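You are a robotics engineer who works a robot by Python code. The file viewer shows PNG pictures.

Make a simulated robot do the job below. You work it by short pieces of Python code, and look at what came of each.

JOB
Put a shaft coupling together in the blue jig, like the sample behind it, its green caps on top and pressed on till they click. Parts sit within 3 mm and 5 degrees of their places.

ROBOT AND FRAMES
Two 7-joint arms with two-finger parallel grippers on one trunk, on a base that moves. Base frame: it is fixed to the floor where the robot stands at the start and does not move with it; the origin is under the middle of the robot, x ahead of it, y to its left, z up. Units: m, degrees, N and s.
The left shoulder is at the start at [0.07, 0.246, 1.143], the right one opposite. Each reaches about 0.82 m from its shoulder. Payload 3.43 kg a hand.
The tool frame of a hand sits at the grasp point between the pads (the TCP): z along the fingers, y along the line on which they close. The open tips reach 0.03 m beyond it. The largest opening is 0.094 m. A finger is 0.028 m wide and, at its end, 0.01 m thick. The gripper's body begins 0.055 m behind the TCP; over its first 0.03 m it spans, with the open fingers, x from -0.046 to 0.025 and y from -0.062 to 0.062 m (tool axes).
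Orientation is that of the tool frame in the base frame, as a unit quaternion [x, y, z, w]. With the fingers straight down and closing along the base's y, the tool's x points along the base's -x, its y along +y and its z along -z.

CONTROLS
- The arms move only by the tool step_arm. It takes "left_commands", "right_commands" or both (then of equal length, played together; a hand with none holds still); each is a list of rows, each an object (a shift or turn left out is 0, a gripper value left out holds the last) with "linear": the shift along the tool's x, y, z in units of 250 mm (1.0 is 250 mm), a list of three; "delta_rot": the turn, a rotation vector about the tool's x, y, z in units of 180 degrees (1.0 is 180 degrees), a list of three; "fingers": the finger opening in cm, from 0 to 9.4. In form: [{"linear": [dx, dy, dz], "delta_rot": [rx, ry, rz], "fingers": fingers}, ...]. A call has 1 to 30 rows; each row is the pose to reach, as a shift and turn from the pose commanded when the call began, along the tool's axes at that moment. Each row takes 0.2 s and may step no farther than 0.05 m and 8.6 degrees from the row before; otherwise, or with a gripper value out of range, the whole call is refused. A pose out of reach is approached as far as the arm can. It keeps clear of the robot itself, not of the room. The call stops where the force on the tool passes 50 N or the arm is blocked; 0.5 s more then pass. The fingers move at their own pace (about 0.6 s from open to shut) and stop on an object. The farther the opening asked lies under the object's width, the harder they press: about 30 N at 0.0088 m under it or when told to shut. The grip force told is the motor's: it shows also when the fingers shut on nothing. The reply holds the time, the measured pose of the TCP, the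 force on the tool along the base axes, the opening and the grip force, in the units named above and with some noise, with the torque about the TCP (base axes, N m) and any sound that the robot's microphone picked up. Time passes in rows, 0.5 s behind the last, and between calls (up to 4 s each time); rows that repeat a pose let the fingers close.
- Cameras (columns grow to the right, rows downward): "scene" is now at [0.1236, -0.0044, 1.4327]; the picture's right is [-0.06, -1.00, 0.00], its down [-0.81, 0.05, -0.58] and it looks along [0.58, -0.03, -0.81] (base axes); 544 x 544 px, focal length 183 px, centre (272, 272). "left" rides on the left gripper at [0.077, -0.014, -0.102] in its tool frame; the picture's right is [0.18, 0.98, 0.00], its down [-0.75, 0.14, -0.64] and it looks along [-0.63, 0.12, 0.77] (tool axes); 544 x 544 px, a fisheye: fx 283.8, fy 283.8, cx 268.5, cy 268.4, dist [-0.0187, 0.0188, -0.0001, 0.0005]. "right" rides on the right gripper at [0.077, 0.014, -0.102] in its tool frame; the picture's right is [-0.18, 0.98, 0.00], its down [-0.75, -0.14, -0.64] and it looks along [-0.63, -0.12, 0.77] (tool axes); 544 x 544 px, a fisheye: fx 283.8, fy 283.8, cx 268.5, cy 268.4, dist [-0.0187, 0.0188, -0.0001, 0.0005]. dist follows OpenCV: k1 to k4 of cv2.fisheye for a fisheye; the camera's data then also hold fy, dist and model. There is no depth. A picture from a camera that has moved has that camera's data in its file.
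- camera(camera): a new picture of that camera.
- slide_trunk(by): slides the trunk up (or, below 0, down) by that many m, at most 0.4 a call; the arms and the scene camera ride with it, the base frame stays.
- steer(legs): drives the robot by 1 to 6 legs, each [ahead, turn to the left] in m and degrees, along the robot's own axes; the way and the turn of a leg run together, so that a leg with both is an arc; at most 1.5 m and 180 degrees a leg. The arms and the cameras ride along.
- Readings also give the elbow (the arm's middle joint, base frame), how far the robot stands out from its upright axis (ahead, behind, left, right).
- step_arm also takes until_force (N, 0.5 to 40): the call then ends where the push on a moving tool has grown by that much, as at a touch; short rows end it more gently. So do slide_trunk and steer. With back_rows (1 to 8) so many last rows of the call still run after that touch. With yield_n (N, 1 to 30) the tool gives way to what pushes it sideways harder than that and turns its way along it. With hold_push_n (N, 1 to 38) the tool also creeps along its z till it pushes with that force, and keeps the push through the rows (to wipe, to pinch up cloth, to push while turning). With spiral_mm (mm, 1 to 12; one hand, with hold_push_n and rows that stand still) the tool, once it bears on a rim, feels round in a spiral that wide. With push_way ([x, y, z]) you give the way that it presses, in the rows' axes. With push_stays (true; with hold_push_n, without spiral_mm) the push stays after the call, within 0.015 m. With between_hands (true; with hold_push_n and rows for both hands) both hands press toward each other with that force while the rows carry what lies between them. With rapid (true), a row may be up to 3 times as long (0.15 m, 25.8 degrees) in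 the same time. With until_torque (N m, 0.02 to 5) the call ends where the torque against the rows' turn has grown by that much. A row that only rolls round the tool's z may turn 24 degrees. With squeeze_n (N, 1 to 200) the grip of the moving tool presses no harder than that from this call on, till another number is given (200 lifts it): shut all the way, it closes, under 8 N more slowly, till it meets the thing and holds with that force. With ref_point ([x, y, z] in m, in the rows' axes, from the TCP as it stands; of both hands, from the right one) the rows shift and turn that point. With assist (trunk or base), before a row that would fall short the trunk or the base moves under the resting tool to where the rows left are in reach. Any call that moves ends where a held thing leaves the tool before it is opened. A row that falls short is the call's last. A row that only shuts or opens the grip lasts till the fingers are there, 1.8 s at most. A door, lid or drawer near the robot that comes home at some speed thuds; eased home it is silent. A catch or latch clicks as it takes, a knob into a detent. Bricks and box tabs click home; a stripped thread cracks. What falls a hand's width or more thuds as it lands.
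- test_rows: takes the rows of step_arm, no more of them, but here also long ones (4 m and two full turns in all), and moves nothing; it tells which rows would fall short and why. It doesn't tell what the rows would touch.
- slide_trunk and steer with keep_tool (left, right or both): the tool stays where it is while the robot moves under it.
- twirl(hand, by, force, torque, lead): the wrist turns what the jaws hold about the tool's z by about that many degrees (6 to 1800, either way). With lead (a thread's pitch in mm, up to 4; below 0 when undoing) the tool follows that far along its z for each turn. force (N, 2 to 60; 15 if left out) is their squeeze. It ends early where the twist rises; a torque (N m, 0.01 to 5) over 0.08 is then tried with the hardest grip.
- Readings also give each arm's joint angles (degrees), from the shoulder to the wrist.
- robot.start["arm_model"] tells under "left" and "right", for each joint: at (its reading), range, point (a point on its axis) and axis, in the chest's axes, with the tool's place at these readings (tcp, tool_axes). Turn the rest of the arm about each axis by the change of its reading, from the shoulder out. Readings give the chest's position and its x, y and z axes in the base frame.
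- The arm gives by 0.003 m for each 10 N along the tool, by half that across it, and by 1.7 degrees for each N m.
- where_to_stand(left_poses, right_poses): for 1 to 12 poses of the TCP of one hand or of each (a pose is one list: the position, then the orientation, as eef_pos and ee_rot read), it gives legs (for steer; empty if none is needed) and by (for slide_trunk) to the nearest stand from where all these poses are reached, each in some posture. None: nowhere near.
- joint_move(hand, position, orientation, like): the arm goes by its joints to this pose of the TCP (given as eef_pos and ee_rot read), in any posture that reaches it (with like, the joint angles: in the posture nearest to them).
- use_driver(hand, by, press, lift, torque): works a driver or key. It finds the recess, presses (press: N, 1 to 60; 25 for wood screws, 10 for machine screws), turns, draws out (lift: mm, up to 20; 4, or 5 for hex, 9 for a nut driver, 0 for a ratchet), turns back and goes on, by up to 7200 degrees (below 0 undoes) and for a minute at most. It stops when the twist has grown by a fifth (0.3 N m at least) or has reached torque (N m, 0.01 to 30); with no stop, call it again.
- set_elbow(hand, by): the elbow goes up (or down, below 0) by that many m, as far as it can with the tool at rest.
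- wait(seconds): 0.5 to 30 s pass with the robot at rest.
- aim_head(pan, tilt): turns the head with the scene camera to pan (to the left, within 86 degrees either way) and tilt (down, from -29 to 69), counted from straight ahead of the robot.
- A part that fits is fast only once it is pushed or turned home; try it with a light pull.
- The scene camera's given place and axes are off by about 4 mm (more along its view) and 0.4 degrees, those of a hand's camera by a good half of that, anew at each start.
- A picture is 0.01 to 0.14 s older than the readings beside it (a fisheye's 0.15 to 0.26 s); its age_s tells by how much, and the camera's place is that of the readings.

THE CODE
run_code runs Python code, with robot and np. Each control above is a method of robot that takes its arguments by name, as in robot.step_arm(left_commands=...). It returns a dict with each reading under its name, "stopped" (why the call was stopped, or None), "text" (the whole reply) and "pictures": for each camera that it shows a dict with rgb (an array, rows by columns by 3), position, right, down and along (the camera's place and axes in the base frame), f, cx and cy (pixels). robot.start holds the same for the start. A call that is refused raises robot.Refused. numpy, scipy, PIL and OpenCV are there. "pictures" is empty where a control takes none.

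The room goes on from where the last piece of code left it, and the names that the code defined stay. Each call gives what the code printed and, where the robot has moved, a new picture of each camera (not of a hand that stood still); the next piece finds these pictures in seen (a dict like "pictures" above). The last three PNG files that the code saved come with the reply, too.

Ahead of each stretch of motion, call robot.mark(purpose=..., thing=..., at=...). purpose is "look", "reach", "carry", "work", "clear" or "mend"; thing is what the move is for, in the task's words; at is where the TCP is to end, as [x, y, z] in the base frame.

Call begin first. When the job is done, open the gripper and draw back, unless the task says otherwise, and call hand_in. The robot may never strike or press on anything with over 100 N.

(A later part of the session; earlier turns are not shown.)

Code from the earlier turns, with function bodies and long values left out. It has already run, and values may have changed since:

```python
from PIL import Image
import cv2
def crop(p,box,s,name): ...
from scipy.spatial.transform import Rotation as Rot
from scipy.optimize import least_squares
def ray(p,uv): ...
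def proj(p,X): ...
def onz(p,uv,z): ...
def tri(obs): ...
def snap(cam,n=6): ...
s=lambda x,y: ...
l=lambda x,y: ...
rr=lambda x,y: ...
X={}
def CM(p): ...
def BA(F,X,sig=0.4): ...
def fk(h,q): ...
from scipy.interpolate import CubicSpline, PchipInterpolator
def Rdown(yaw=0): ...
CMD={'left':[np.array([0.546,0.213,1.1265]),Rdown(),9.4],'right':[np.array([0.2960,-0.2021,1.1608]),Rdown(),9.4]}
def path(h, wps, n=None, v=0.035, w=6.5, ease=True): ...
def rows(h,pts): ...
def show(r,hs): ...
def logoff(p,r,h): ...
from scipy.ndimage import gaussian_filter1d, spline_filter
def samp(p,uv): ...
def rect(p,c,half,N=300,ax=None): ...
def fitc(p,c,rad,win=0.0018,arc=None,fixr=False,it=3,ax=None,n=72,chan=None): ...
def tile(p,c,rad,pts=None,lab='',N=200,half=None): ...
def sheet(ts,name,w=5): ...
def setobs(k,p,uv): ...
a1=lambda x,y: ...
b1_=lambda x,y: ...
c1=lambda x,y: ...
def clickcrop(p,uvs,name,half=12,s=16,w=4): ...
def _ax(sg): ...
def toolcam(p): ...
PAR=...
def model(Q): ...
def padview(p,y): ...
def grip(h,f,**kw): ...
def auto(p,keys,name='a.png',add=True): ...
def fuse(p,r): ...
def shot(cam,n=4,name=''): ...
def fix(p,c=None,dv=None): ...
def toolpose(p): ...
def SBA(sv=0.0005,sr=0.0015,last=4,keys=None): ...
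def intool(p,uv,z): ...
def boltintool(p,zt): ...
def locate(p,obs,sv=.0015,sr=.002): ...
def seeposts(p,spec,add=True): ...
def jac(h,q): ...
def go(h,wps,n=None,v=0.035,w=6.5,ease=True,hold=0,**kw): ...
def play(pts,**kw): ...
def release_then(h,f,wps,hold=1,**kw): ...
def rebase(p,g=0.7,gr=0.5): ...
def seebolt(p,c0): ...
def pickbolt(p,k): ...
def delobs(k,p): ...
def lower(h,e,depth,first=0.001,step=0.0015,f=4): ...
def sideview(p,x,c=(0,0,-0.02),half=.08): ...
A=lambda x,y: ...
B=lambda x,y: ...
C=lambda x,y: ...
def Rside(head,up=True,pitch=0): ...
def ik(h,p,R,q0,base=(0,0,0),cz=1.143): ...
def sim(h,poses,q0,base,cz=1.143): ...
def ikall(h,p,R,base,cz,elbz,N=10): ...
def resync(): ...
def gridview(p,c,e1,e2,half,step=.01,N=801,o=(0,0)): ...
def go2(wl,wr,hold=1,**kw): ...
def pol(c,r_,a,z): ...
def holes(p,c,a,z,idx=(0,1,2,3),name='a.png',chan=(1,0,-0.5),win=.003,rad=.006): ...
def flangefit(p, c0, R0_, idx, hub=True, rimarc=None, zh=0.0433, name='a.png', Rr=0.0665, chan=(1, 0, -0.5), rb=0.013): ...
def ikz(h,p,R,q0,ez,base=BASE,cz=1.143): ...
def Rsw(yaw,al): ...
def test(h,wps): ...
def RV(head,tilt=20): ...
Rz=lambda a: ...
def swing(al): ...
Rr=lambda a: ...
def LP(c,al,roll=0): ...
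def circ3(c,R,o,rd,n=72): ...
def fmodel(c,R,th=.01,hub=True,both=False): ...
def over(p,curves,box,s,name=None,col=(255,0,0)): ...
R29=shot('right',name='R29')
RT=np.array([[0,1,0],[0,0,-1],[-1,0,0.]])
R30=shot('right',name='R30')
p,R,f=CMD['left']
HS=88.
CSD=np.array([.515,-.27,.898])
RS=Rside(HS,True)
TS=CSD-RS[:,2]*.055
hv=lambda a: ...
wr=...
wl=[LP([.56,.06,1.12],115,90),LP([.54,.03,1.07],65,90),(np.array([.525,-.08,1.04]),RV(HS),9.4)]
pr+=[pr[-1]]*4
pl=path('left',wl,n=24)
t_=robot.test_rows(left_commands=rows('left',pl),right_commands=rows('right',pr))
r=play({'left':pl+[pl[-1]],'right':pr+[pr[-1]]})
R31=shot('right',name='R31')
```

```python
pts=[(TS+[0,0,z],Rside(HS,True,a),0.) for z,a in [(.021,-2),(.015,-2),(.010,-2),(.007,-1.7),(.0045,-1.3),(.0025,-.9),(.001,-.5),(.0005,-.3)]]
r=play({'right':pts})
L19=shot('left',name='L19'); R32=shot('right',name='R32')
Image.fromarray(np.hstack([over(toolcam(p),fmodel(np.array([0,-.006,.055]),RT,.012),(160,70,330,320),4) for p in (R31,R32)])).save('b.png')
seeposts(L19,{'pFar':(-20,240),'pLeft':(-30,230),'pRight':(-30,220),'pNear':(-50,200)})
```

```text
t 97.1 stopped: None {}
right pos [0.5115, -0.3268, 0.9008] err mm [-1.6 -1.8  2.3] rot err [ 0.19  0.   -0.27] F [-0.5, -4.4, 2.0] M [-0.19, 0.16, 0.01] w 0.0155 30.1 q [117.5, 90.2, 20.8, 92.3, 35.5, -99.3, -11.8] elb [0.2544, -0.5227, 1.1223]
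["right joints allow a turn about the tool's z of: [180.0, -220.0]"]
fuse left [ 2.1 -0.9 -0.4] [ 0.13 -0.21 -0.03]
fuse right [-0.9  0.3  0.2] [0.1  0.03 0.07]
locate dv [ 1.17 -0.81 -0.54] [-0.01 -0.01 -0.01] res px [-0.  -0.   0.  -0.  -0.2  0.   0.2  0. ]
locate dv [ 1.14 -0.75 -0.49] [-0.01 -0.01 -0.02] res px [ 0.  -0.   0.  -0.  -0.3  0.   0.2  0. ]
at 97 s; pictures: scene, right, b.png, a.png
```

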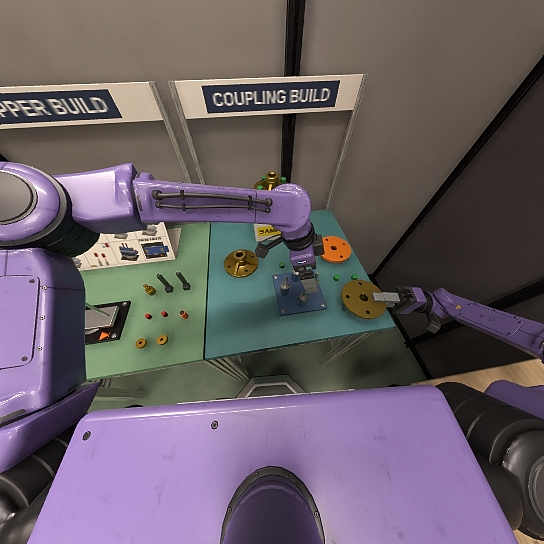

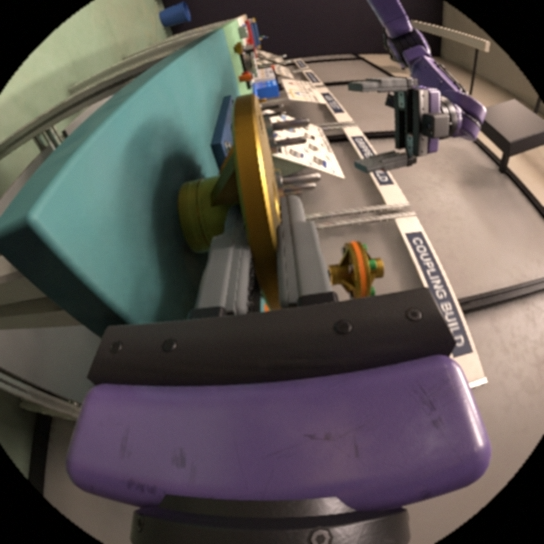

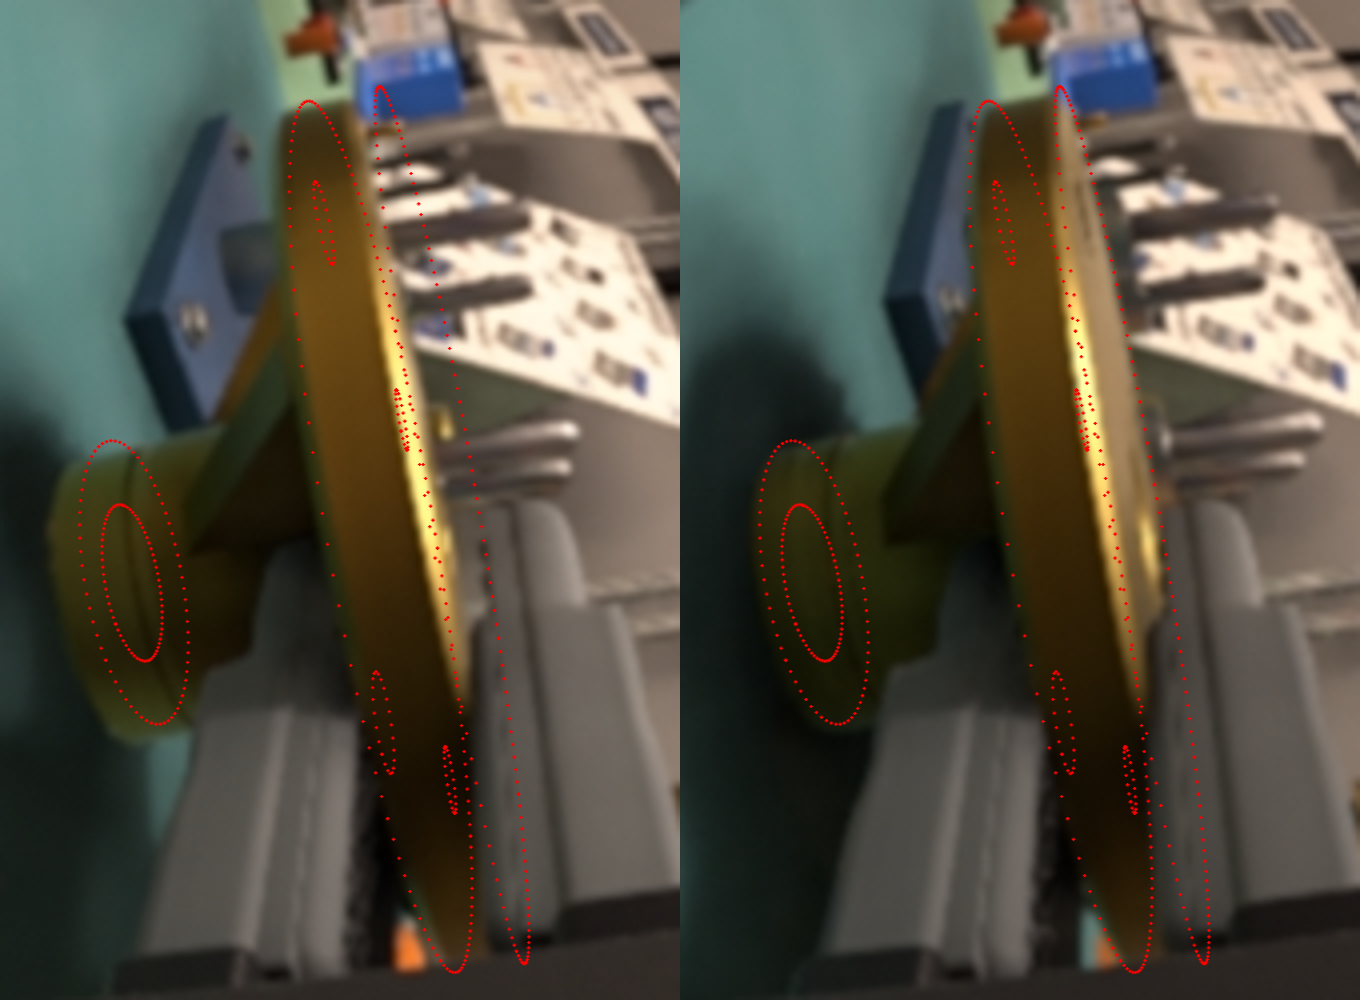

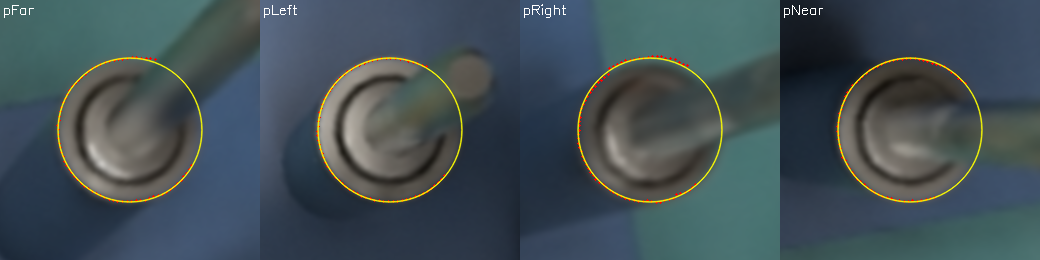

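```python
def VP(c,head,back=0.,tilt=20,zc=.017,Rr=.0675,half=.047):
    R=RV(head,tilt); return np.array(c)+hv(head)*(np.sqrt(Rr**2-half**2)+back)+R[:,0]*.0138-R[:,2]*zc,R
p,R,f=CMD['right']; p=p+[0,0,.001]
robot.mark(purpose='clear',thing='lower flange',at=[float(x) for x in p-RS[:,2]*.055])
r=play({'right':[(p,RS,3.2)]})
c0=np.array([.5135,-.2718,.8955])
a,Ra=VP(c0+[0,0,.05],HS+180,.006); b,Rb_=VP(c0+[0,0,.05],HS,.006)
wr=[(p-RS[:,2]*.058,RS,3.2),(p-RS[:,2]*.075+[0,0,.03],Rside(HS,True,10),4.),(a,Ra,9.4)]
pr=path('right',wr); pl=path('left',[(b+[0.003,.02,.05],None,None),(b,Rb_,9.4)],n=len(pr)-8); pl=[tuple(CMD['left'])]*8+pl
t_=robot.test_rows(left_commands=rows('left',pl),right_commands=rows('right',pr)); print(len(pr),t_['text']); assert 'every row' in t_['text']
robot.mark(purpose='reach',thing='lower flange',at=[float(x) for x in VP(c0,HS+180)[0]])
r=play({'left':pl+[pl[-1]],'right':pr+[pr[-1]]})
L20=shot('left',name='L20'); R33=shot('right',name='R33')
holes(L20,c0,HS,.9058,name='a.png',chan=None); holes(R33,c0,HS,.9058,name='b.png',chan=None)
```

```text
t 97.9 stopped: None {}
right pos [0.5107, -0.3255, 0.9012] err mm [-2.4 -0.5  1.7] rot err [-0.01 -0.32 -0.27] F [0.5, -2.5, 0.0] M [-0.07, 0.04, 0.01] w 0.0326 0.2 q [118.0, 91.3, 21.3, 92.8, 33.7, -98.5, -11.1] elb [0.2511, -0.5195, 1.1223]
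["right joints allow a turn about the tool's z of: [180.0, -220.0]"]
26 every row is in reach
t 104.4 stopped: None {}
left pos [0.517, -0.1976, 0.9577] err mm [0.9 1.  0.9] rot err [ 0.13 -0.03 -0.05] F [-0.1, 0.8, 0.6] M [0.01, 0.0, 0.04] w 0.0933 0.1 q [111.3, -15.1, 69.7, 76.7, -40.5, -60.7, 0.0] elb [0.4299, 0.1751, 1.2339]
right pos [0.51, -0.3452, 0.9571] err mm [-0.9 -0.2  0.3] rot err [-0.37 -0.2  -0.09] F [0.9, 0.1, 0.5] M [-0.03, -0.01, 0.0] w 0.0917 0.1 q [134.8, 108.6, 50.7, 124.1, -45.1, -111.1, -25.6] elb [0.1939, -0.5164, 1.0799]
["left joints allow a turn about the tool's z of: [190.0, -60.0]", "right joints allow a turn about the tool's z of: [200.0, -170.0]"]
fuse left [ 0.3  0.7 -0.7] [ 0.28  0.03 -0.11]
fuse right [-0.  -1.4  0.4] [-0.1   0.01 -0.03]
holes: centre [ 0.5141 -0.2718  0.9058] angle 87.88 scale 0.9946 res mm [0.08 0.06 0.05 0.08]
holes: centre [ 0.5146 -0.2723  0.9058] angle 87.95 scale 0.9975 res mm [0.16 0.16 0.13 0.13]
at 104 s; pictures: scene, right, left, a.png, b.png
```

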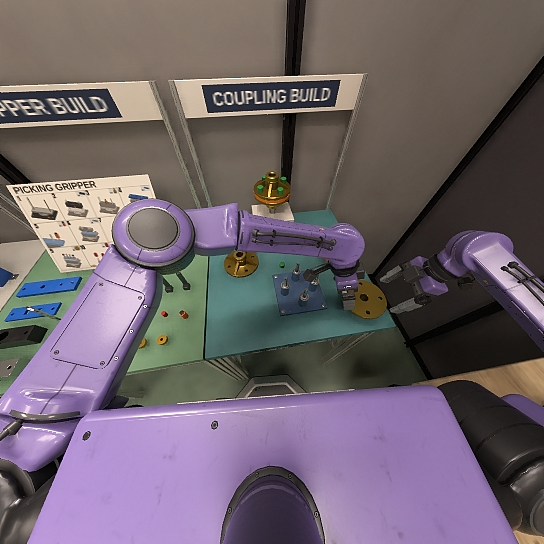

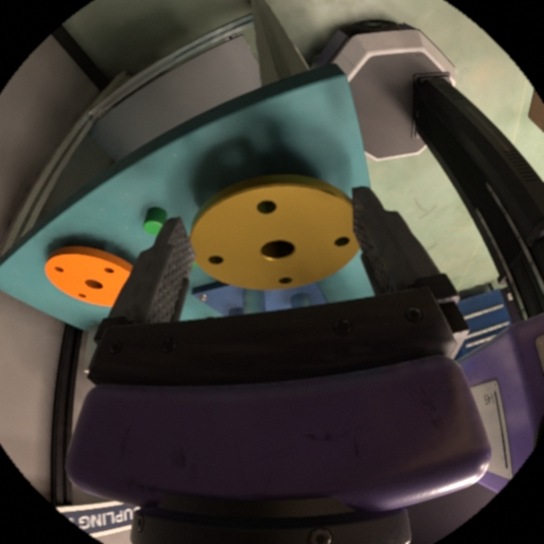

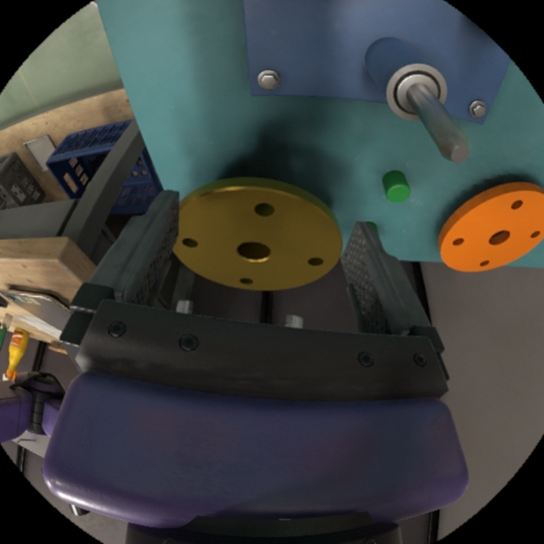

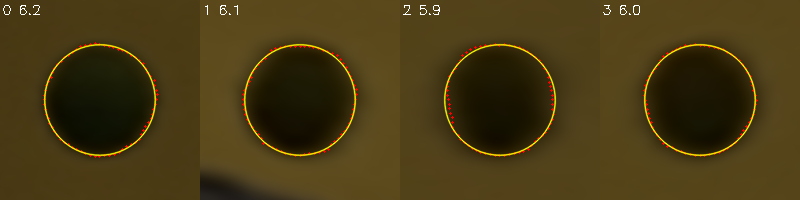

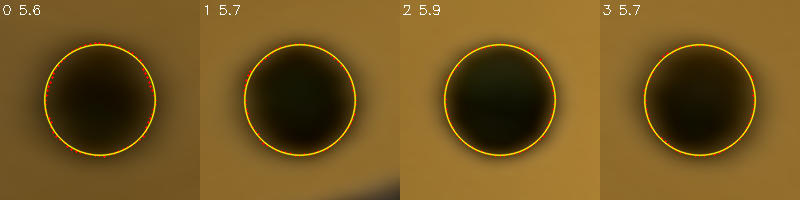

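```python
rebase(L20,.8,.5); rebase(R33,.8,.5)
VO={'left':np.zeros(3),'right':np.zeros(3)}
def vrows(seq,**kw):
    out={'left':[],'right':[]}
    for c,head,back in seq:
        for h,dh,half in (('left',0,.0467),('right',180,.046)):
            p,R=VP(c,head+dh,back,half=half,**kw); out[h].append((p+VO[h],R,CMD[h][2]))
    return out
c0=np.array([.5143,-.272,.8952]); up=np.array([0,0,1.]); H0=87.9
r=play(vrows([(c0+up*z,H0,b) for z,b in [(.043,.008),(.03,.009),(.016,.008),(.005,.006),(0,.003),(0,.001),(0,-.0005),(0,-.002),(0,-.003)]]))
L21=shot('left',name='L21'); R34=shot('right',name='R34')
holes(L21,c0,H0,.9052,(0,1,3),name='a.png',chan=None); holes(R34,c0,H0,.9052,(1,2,3),name='b.png',chan=None)
```

```text
t 106.6 stopped: None {}
left pos [0.5166, -0.204, 0.9075] err mm [-0.1  3.5  1. ] rot err [ 0.29 -0.07 -0.11] F [-1.9, 11.3, 0.7] M [0.13, 0.0, -0.09] w 0.0941 1.3 q [105.7, -18.4, 65.7, 73.7, -44.8, -56.6, -1.3] elb [0.4345, 0.16, 1.2021]
right pos [0.5122, -0.3397, 0.9069] err mm [ 0.3 -2.6  0.4] rot err [-0.29  0.2   0.08] F [-3.2, -10.8, -0.7] M [-0.13, 0.05, 0.14] w 0.0925 4.3 q [136.3, 109.1, 40.8, 122.8, -54.3, -102.7, -31.7] elb [0.194, -0.5142, 1.0741]
["left joints allow a turn about the tool's z of: [180.0, -40.0]", "right joints allow a turn about the tool's z of: [210.0, -160.0]"]
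fuse left [1.  0.2 0. ] [-0.05  0.1   0.05]
fuse right [-0.1  2.1  0.6] [ 0.15  0.12 -0.13]
holes: centre [ 0.5137 -0.274   0.9052] angle 87.99 scale 1.0111 res mm [0.06 0.05 0.05]
holes: centre [ 0.5149 -0.2721  0.9052] angle 87.60 scale 1.0057 res mm [0.16 0.23 0.16]
at 107 s; pictures: scene, right, left, a.png, b.png
```

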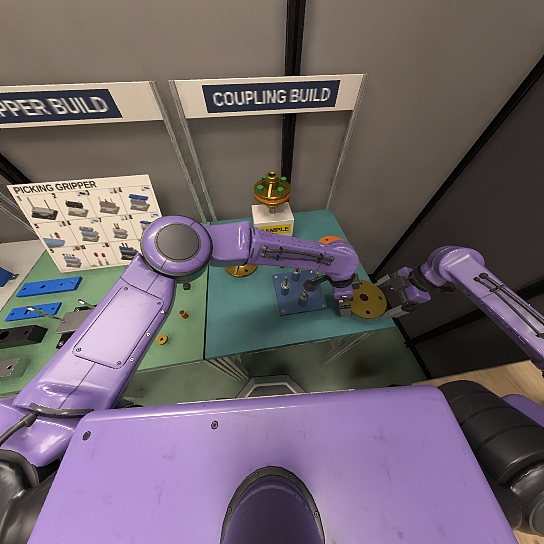

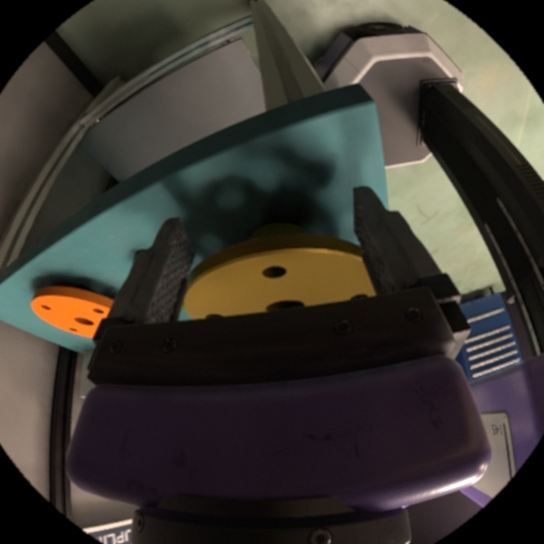

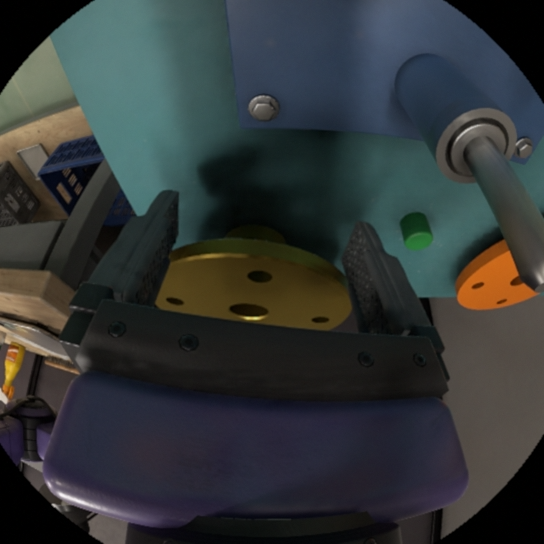

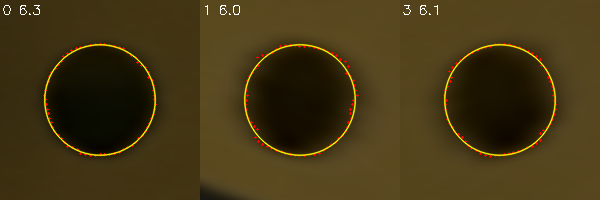

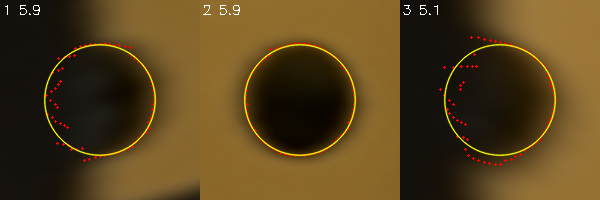

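```python
JC=np.array([PAR['jx'],PAR['jy'],0]); JA=np.degrees(PAR['ja'])+90
robot.mark(purpose='carry',thing='lower flange',at=[float(x) for x in VP(JC+up*.91,JA+180)[0]])
c1=c0+[-.0004,0,0]
r=play(vrows([(c1+up*z,H0,b) for z,b in [(0,-.0045),(.001,-.006),(.004,-.006),(.008,-.006),(.011,-.006),(.012,-.006),(.012,-.006)]]))
L22=shot('left',name='L22'); R35=shot('right',name='R35')
def pair(ps,box,s,name):
    Image.fromarray(np.vstack([np.array(Image.fromarray(p['rgb']).crop(box).resize(((box[2]-box[0])*s,(box[3]-box[1])*s),Image.BICUBIC)) for p in ps])).save(name)
pair([L21,L22],(130,200,400,345),4,'a.png'); pair([R34,R35],(150,200,420,345),4,'b.png')
```

```text
t 108.2 stopped: None {}
left pos [0.5197, -0.2047, 0.9141] err mm [ 3.5  5.8 -4.4] rot err [ 1.35 -0.17 -0.1 ] F [-0.1, 22.5, -9.8] M [0.4, -0.01, -0.13] w 0.0941 2.1 q [106.8, -18.8, 66.2, 73.2, -43.4, -58.5, -1.0] elb [0.4284, 0.1613, 1.2067]
right pos [0.5141, -0.3404, 0.9168] err mm [ 2.5 -6.3 -1.7] rot err [-1.03  0.32 -0.07] F [-0.4, -21.8, -6.8] M [-0.39, 0.02, 0.0] w 0.0938 6.6 q [135.9, 108.5, 42.7, 123.7, -53.0, -104.4, -29.5] elb [0.1968, -0.5159, 1.0736]
["left joints allow a turn about the tool's z of: [180.0, -40.0]", "right joints allow a turn about the tool's z of: [210.0, -170.0]"]
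fuse left [ 2.4  0.9 -0.4] [0.04 0.06 0.13]
fuse right [ 0.9 -0.   1.1] [ 0.1   0.01 -0.05]
at 108 s; pictures: scene, right, left, a.png, b.png
```

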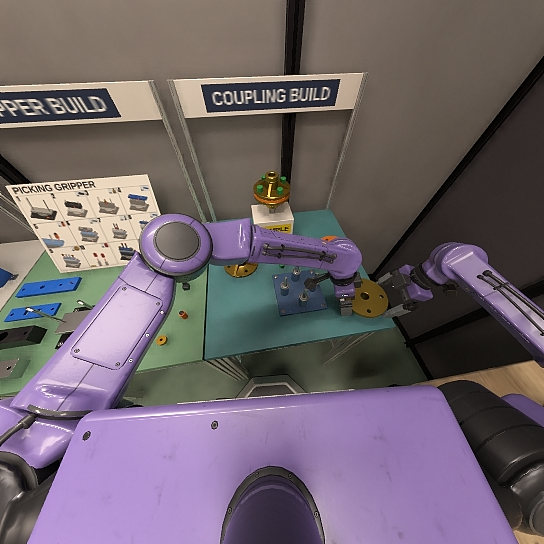

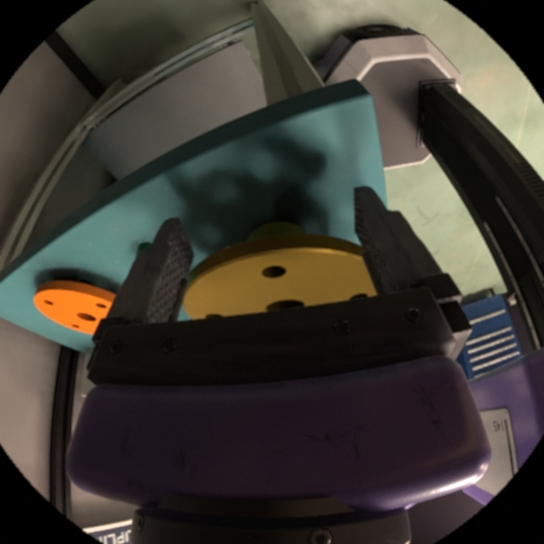

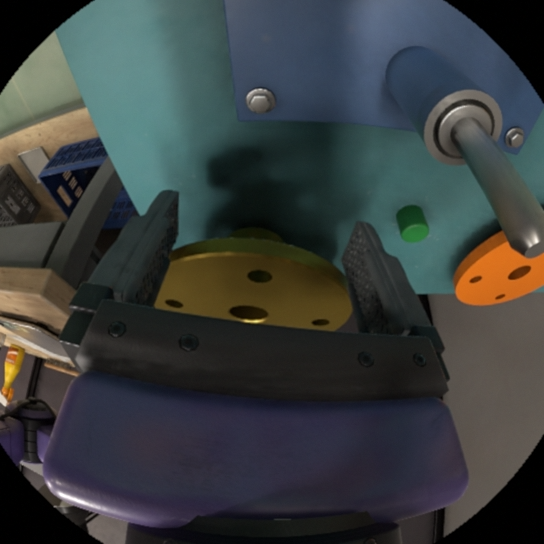

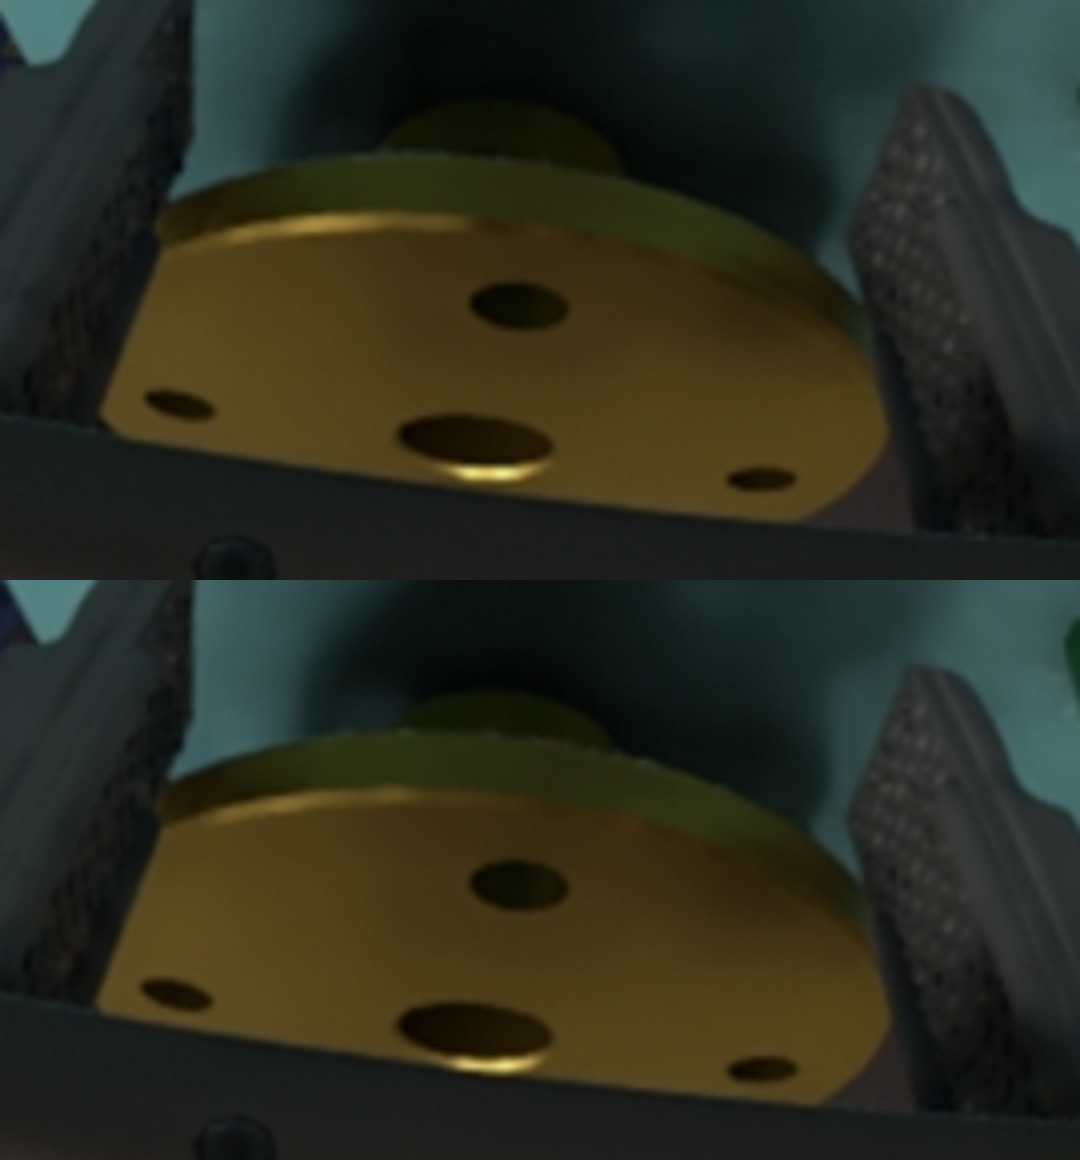

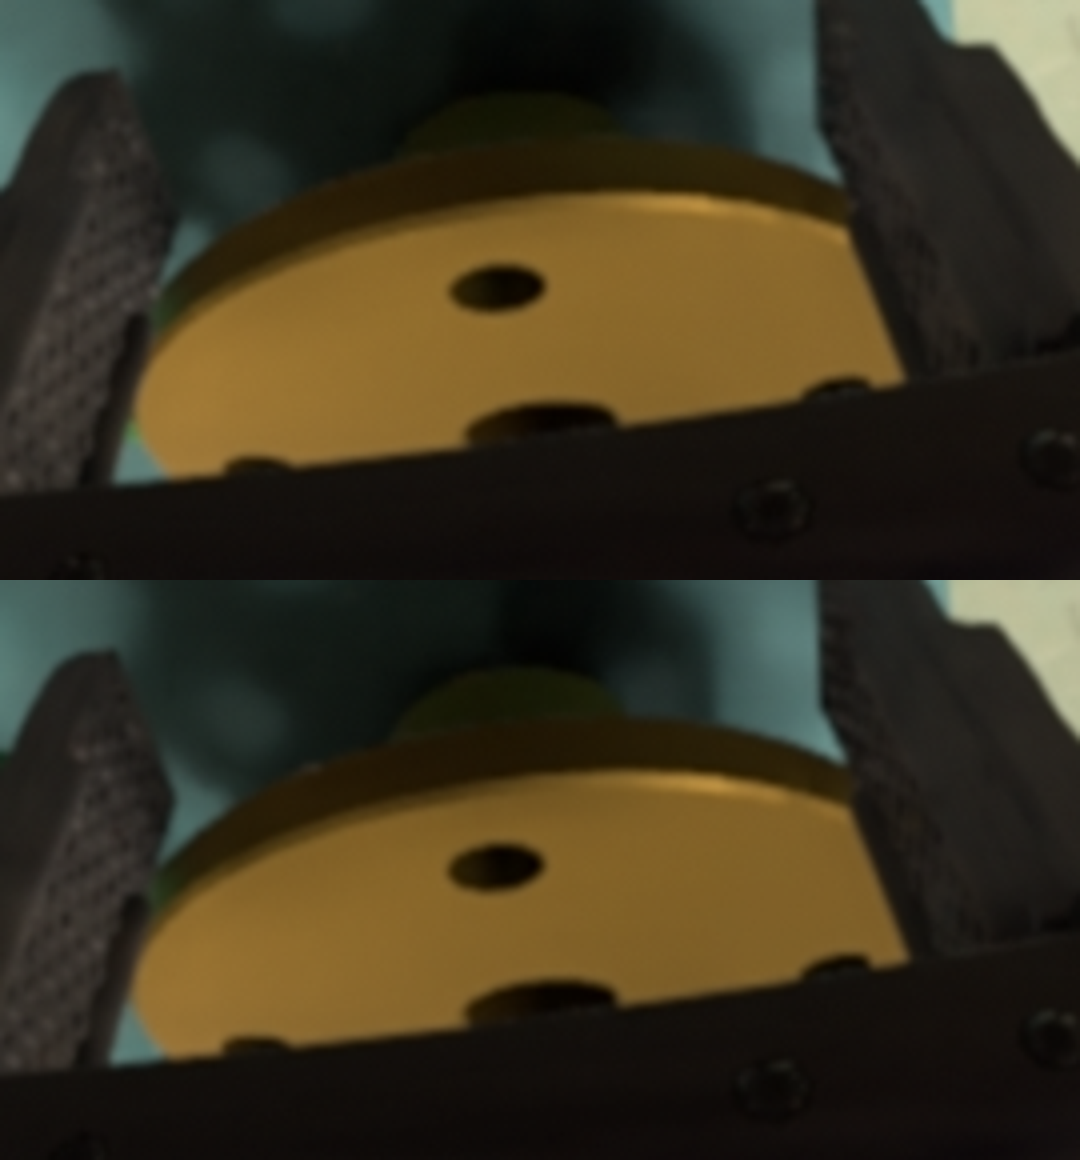

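```python
def vpath(wps,n):
    A=np.array([np.r_[c,h] for c,h in wps]); d=np.r_[0,np.cumsum(np.linalg.norm(np.diff(A[:,:3],axis=0),axis=1)+1e-6)]
    u=np.arange(1,n+1)/n; a=.15; u=np.where(u<a,u*u/(2*a),np.where(u>1-a,1-a-(1-u)**2/(2*a),u-a/2))/(1-a)
    return [(x[:3],x[3]) for x in PchipInterpolator(d,A)(np.clip(u,0,1)*d[-1])]
VO['left']=np.array([0,0,.003])
VC=JC+[-.0015,0,.968]; VH=JA
seq=vpath([(c1+up*.012,H0),(c1+[.002,.01,.085],H0+1),(np.array([.528,-.205,1.013]),H0+4),(np.array([.553,-.105,1.016]),VH-1.5),(JC+[-.0015,0,1.0],VH),(VC,VH)],29); seq.append(seq[-1])
pp=vrows([(c,h,-.0062) for c,h in seq]); print(np.round([c for c,h in seq][12:],3))
t_=robot.test_rows(left_commands=rows('left',pp['left']),right_commands=rows('right',pp['right'])); print(t_['text']); assert 'every row' in t_['text']
r=play(pp)
L23=shot('left',name='L23'); R36=shot('right',name='R36')
crop(L23,(90,130,430,350),4,'a.png'); crop(R36,(110,130,450,350),4,'b.png')
```

```text
[[ 0.527 -0.209  1.013]
 [ 0.53  -0.197  1.013]
 [ 0.533 -0.185  1.014]
 [ 0.536 -0.173  1.015]
 [ 0.539 -0.16   1.015]
 [ 0.542 -0.148  1.015]
 [ 0.545 -0.135  1.016]
 [ 0.549 -0.123  1.016]
 [ 0.552 -0.111  1.016]
 [ 0.555 -0.099  1.015]
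 [ 0.558 -0.084  1.01 ]
 [ 0.56  -0.075  1.002]
 [ 0.56  -0.075  0.993]
 [ 0.56  -0.075  0.983]
 [ 0.56  -0.075  0.975]
 [ 0.56  -0.075  0.97 ]
 [ 0.56  -0.075  0.968]
 [ 0.56  -0.075  0.968]]
every row is in reach
t 114.5 stopped: None {}
left pos [0.5514, -0.0085, 0.9771] err mm [ 2.2  5.8 -5.2] rot err [ 1.01  0.4  -0.4 ] F [-4.2, 20.4, -7.8] M [0.43, -0.09, -0.05] w 0.0942 1.4 q [119.6, 18.0, 63.4, 105.4, -46.3, -58.1, 4.8] elb [0.4146, 0.3422, 1.2696]
right pos [0.5752, -0.1416, 0.9754] err mm [ 3.4 -6.1 -3.9] rot err [-1.23  0.25 -0.44] F [4.5, -19.8, -9.4] M [-0.5, 0.1, -0.18] w 0.0941 0.6 q [125.2, 58.4, 52.7, 116.6, -40.7, -75.7, -28.1] elb [0.3782, -0.4572, 1.2295]
["left joints allow a turn about the tool's z of: [200.0, -230.0]", "right joints allow a turn about the tool's z of: [280.0, -150.0]"]
fuse left [ 1.1 -0.4 -0.6] [-0.03  0.04 -0.08]
fuse right [-1.7 -0.8  0.3] [0.08 0.04 0.08]
at 114 s; pictures: scene, right, left, a.png, b.png
```

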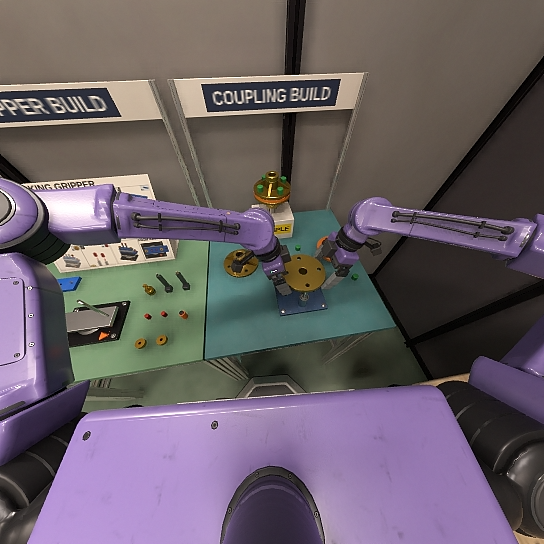

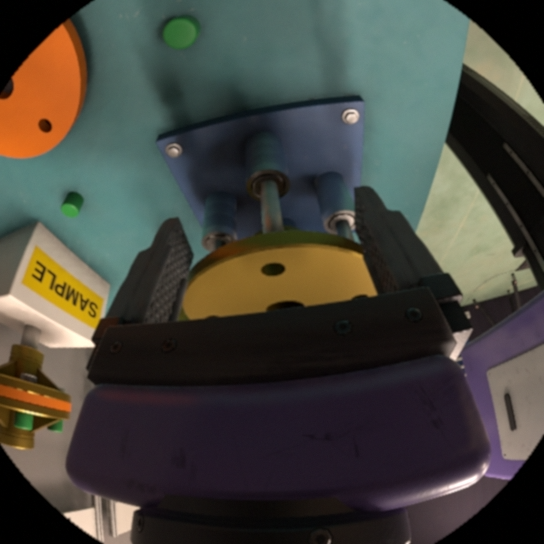

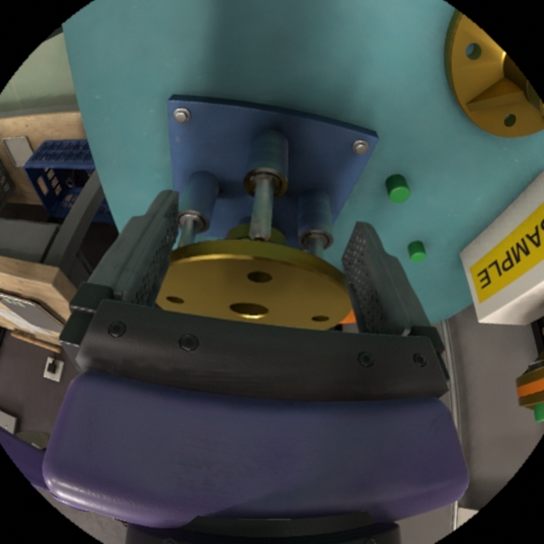

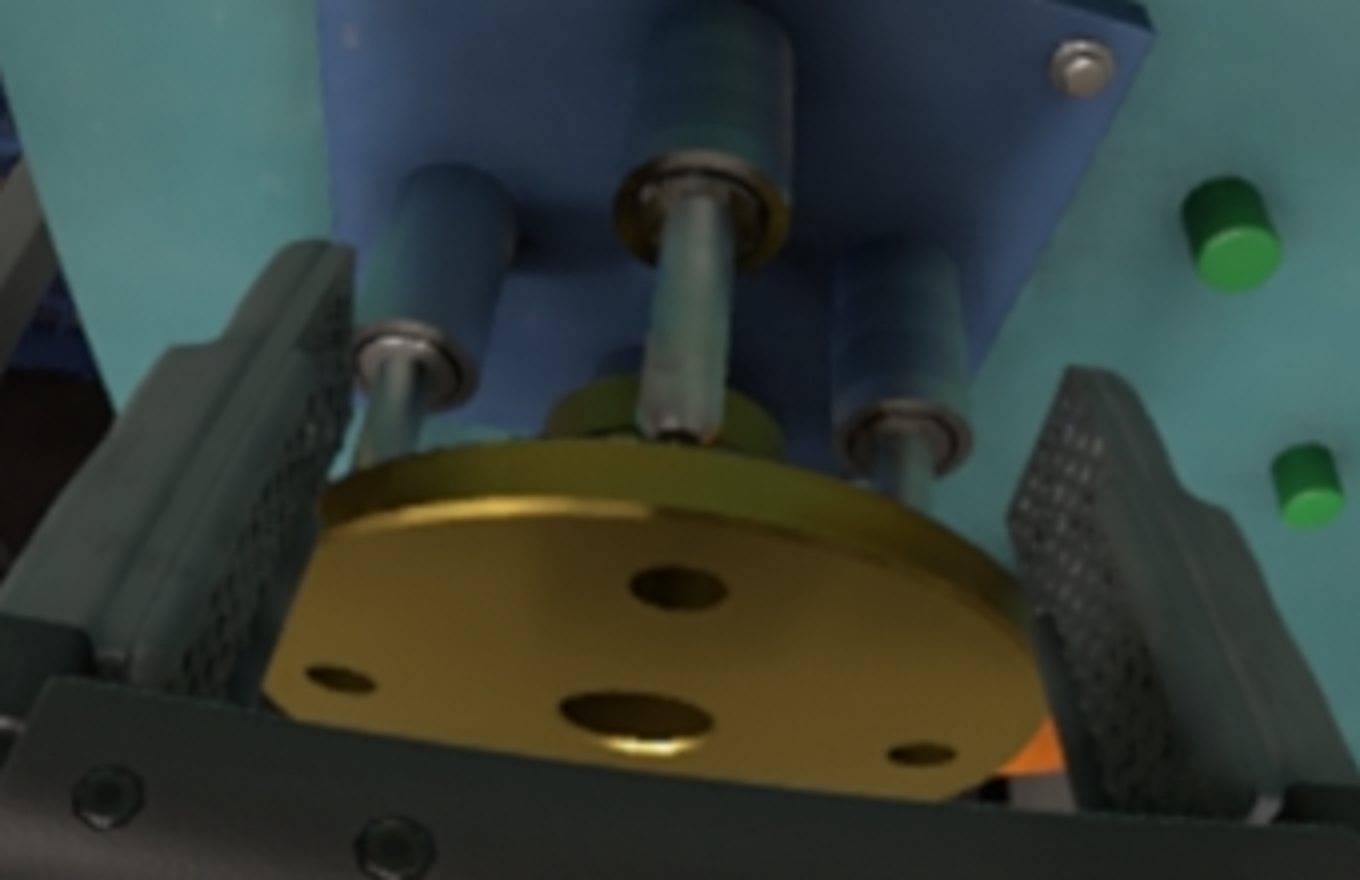

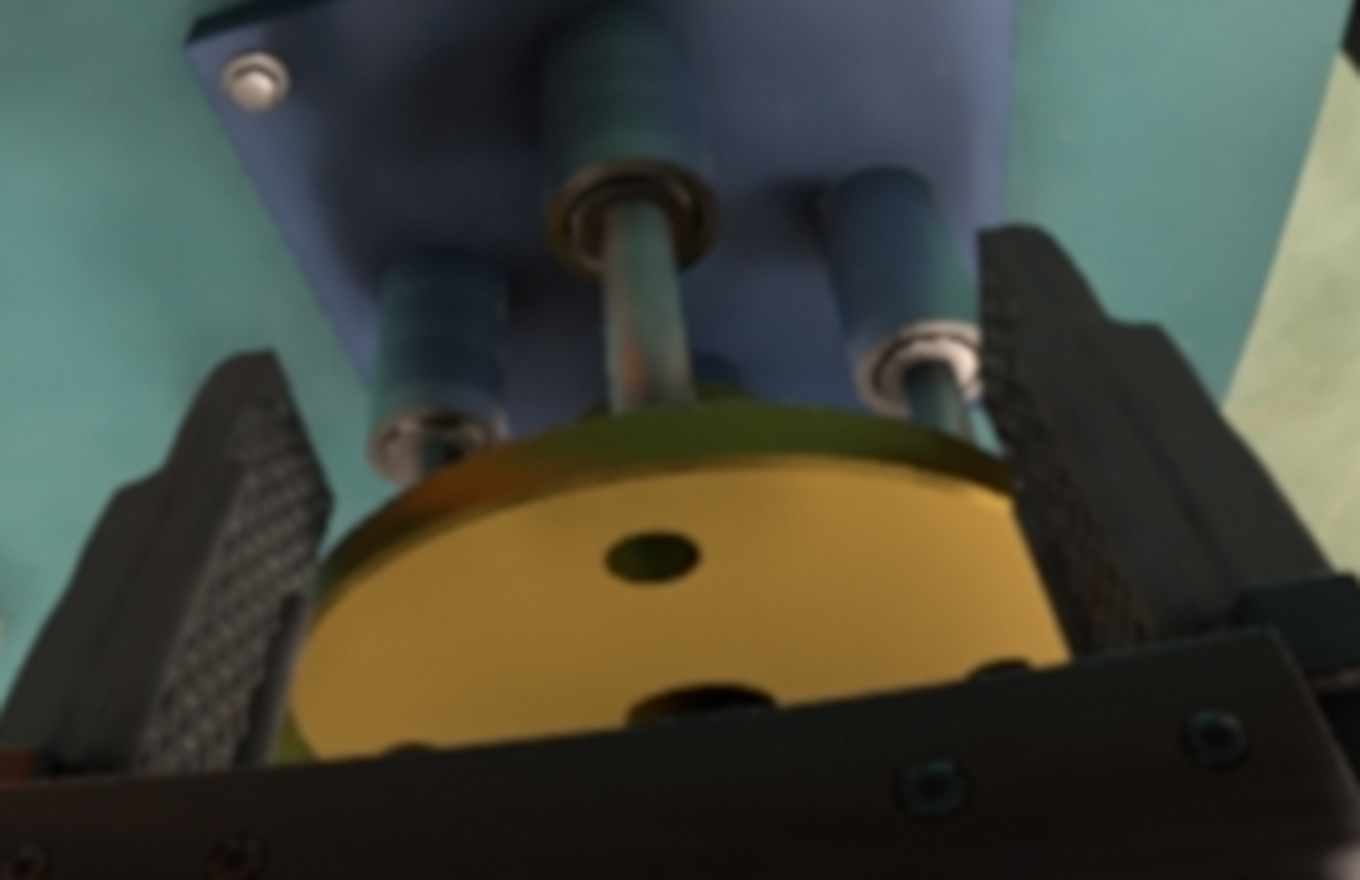

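```python
def jfit(views,items,c,R,name='a.png',sv=.001,sr=.002,wins=(4,3,2,1.5),boxes=None,rp=None):
    # items: (view index, body?, centre, radius, arc about the direction to the camera (deg) , radius group, chan)
    c=np.array(c,float); nv=len(views); groups=sorted({it[5] for it in items}); v=np.zeros(6+6*nv+len(groups))
    def geom(v,it,dr=0.):
        vi,body,o,rd,arc,g,ch=it; q=Q[vi]; Rv=Rot.from_rotvec(v[3:6]).as_matrix()@R if body else np.eye(3); cc_=c+v[:3]+Rv@np.array(o) if body else np.array(o)
        th=TH[id(it)]; r_=rd+v[6+6*nv+groups.index(g)]+dr
        return proj(q,cc_+np.c_[r_*np.cos(th),r_*np.sin(th),0*th]@Rv.T)
    def setQ(v): Q[:]=[fix(p,None,v[6+6*i:12+6*i]) for i,p in enumerate(views)]
    Q=[]; setQ(v); TH={}
    for it in items:
        vi,body,o,rd,arc,g,ch=it; Rv=R if body else np.eye(3); d=Rv.T@(Q[vi]['position']-(c+R@np.array(o) if body else np.array(o))); TH[id(it)]=np.arctan2(d[1],d[0])+np.radians(np.linspace(arc[0],arc[1],40))
    for win in wins:
        E=[];setQ(v)
        for it in items:
            u=geom(v,it); tg=np.gradient(u,axis=0); n_=np.c_[tg[:,1],-tg[:,0]]; n_/=np.linalg.norm(n_,axis=1)[:,None]; n_*=np.sign(((geom(v,it,.0005)-u)*n_).sum(1))[:,None]
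            d=np.linspace(-win,win,int(win*20)+1); I=samp(views[it[0]],u[:,None]+n_[:,None]*d[None,:,None])
            G=np.linalg.norm(gaussian_filter1d(I,3,axis=1,order=1,mode='nearest'),axis=-1) if it[6] is None else gaussian_filter1d(I@np.array(it[6],float),3,axis=1,order=1,mode='nearest')
            j=(G*np.exp(-.5*(d/win)**2)).argmax(1); w=np.clip(G[np.arange(len(j)),j]/.8,0,1); E.append((u+n_*d[j][:,None],n_,w))
        def res(v):
            setQ(v); out=[v[6:6+6*nv]/np.tile([sv]*3+[sr]*3,nv),v[6+6*nv:]/.0003]
            if rp is not None: out.append(v[3:5]/rp)
            for it,(e,n_,w) in zip(items,E):
                x=((geom(v,it)-e)*n_).sum(1); out.append(w*np.sign(x)*np.sqrt(np.log1p((x/.4)**2))*.4/.5)
            return np.concatenate(out)
        o=least_squares(res,v,x_scale=1e-3,max_nfev=15); v=o.x
    sd=np.sqrt(np.diag(np.linalg.pinv(o.jac.T@o.jac))); setQ(v); ims=[]
    for i,p in enumerate(views):
        p['dv']=v[6+6*i:12+6*i].copy(); print(p['cam'],'dv',np.round(p['dv'][:3]*1000,2),np.round(np.degrees(p['dv'][3:]),2))
        box=boxes[i] if boxes else (140,90,400,345); s=3; im=np.array(Image.fromarray(np.clip(p['f32']*1.3,0,255).astype(np.uint8)).crop(box).resize(((box[2]-box[0])*s,(box[3]-box[1])*s),Image.BICUBIC))
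        for it,(e,n_,w) in zip(items,E):
            if it[0]!=i: continue
            cv2.polylines(im,[(((geom(v,it)+.5-box[:2])*s-.5)*8).astype(np.int32)],False,(0,255,255),1,cv2.LINE_AA,3)
            for u in ((e+.5-box[:2])*s-.5)[::2]: cv2.circle(im,(int(u[0]*8),int(u[1]*8)),8,(255,0,0),-1,cv2.LINE_AA,3)
        ims.append(im)
    sheet(ims,name); c2=c+v[:3]; R2=Rot.from_rotvec(v[3:6]).as_matrix()@R
    print('dr',dict(zip(groups,np.round(v[6+6*nv:]*1000,2).tolist())))
    print('body c',np.round(c2*1000,2),'sd',np.round(sd[:3]*1000,2),'normal deg',np.round(np.degrees(R2[:2,2]),2),'ang %.2f'%np.degrees(np.arctan2(R2[1,0],R2[0,0])),'sd',np.round(np.degrees(sd[3:6]),2))
    return c2,R2
HO=lambda i,z=0.:[.05*np.cos(i*np.pi/2),.05*np.sin(i*np.pi/2),z]
hc=(1,.3,0)
def jigitems(posts=True):
    it=[(0,0,X['sc1'],.0063,(-130,130),'sc',(-1,0,0)),(0,0,X['sc3'],.0063,(-130,130),'sc',(-1,0,0)),(1,0,X['sc2'],.0063,(-130,130),'sc',(-1,0,0)),(1,0,X['sc4'],.0063,(-130,130),'sc',(-1,0,0))]
    if posts: it+=[(0,0,X['pLeft'],.0147,(-130,130),'p',(-1,0,.7)),(0,0,X['pNear'],.0147,(-90,90),'p',(-1,0,.7)),(0,0,X['pFar'],.0147,(-110,110),'p',(-1,0,.7)),
        (1,0,X['pRight'],.0147,(-130,130),'p',(-1,0,.7)),(1,0,X['pNear'],.0147,(-40,110),'p',(-1,0,.7)),(1,0,X['pFar'],.0147,(-50,100),'p',(-1,0,.7))]
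    return it
def flitems():
    return [(0,1,HO(i),.0061,(-180,171),'h',hc) for i in (0,1,3)]+[(1,1,HO(2),.0061,(-180,171),'h',hc),(1,1,HO(1),.0061,(-55,55),'h',hc),(1,1,HO(3),.0061,(-55,55),'h',hc),
      (0,1,[0,0,-.0095],.0677,(-40,40),'rim',(-1,-.5,1.5)),(1,1,[0,0,-.0095],.0677,(-35,40),'rim',(-1,-.5,1.5))]
extra=[(0,0,X['hF1'],.006,(-180,171),'h',hc),(0,0,X['hF4'],.006,(-180,171),'h',hc),(1,0,X['d2'],.0057,(-180,171),'hd',hc)]
cF,RFl=jfit([L23,R36],jigitems()+flitems()+extra,JC+[.001,0,.974],Rz(JA))
print((cF-JC)*1000,JA,[np.round((cF+RFl@HO(i,-.011)-X[k])*1000,1).tolist() for i,k in enumerate(['pLeft','pNear','pRight','pFar'])])
```

```text
left dv [0.8  0.36 0.17] [ 0.04 -0.14 -0.01]
right dv [-0.43 -0.36  0.21] [-0.1  -0.   -0.09]
dr {'h': 0.0, 'hd': 0.18, 'p': -0.17, 'rim': 0.08, 'sc': 0.03}
body c [563.96 -74.48 974.27] sd [0.09 0.12 0.06] normal deg [ 0.52 -2.34] ang 100.43 sd [0.1  0.05 0.06]
[  1.991    0.0572 974.2668] 100.55576999923909 [[2.0, 0.5, 57.5], [1.8, 0.6, 55.5], [1.8, 0.5, 53.3], [2.0, 0.4, 55.3]]
at 114 s; pictures: a.png
```

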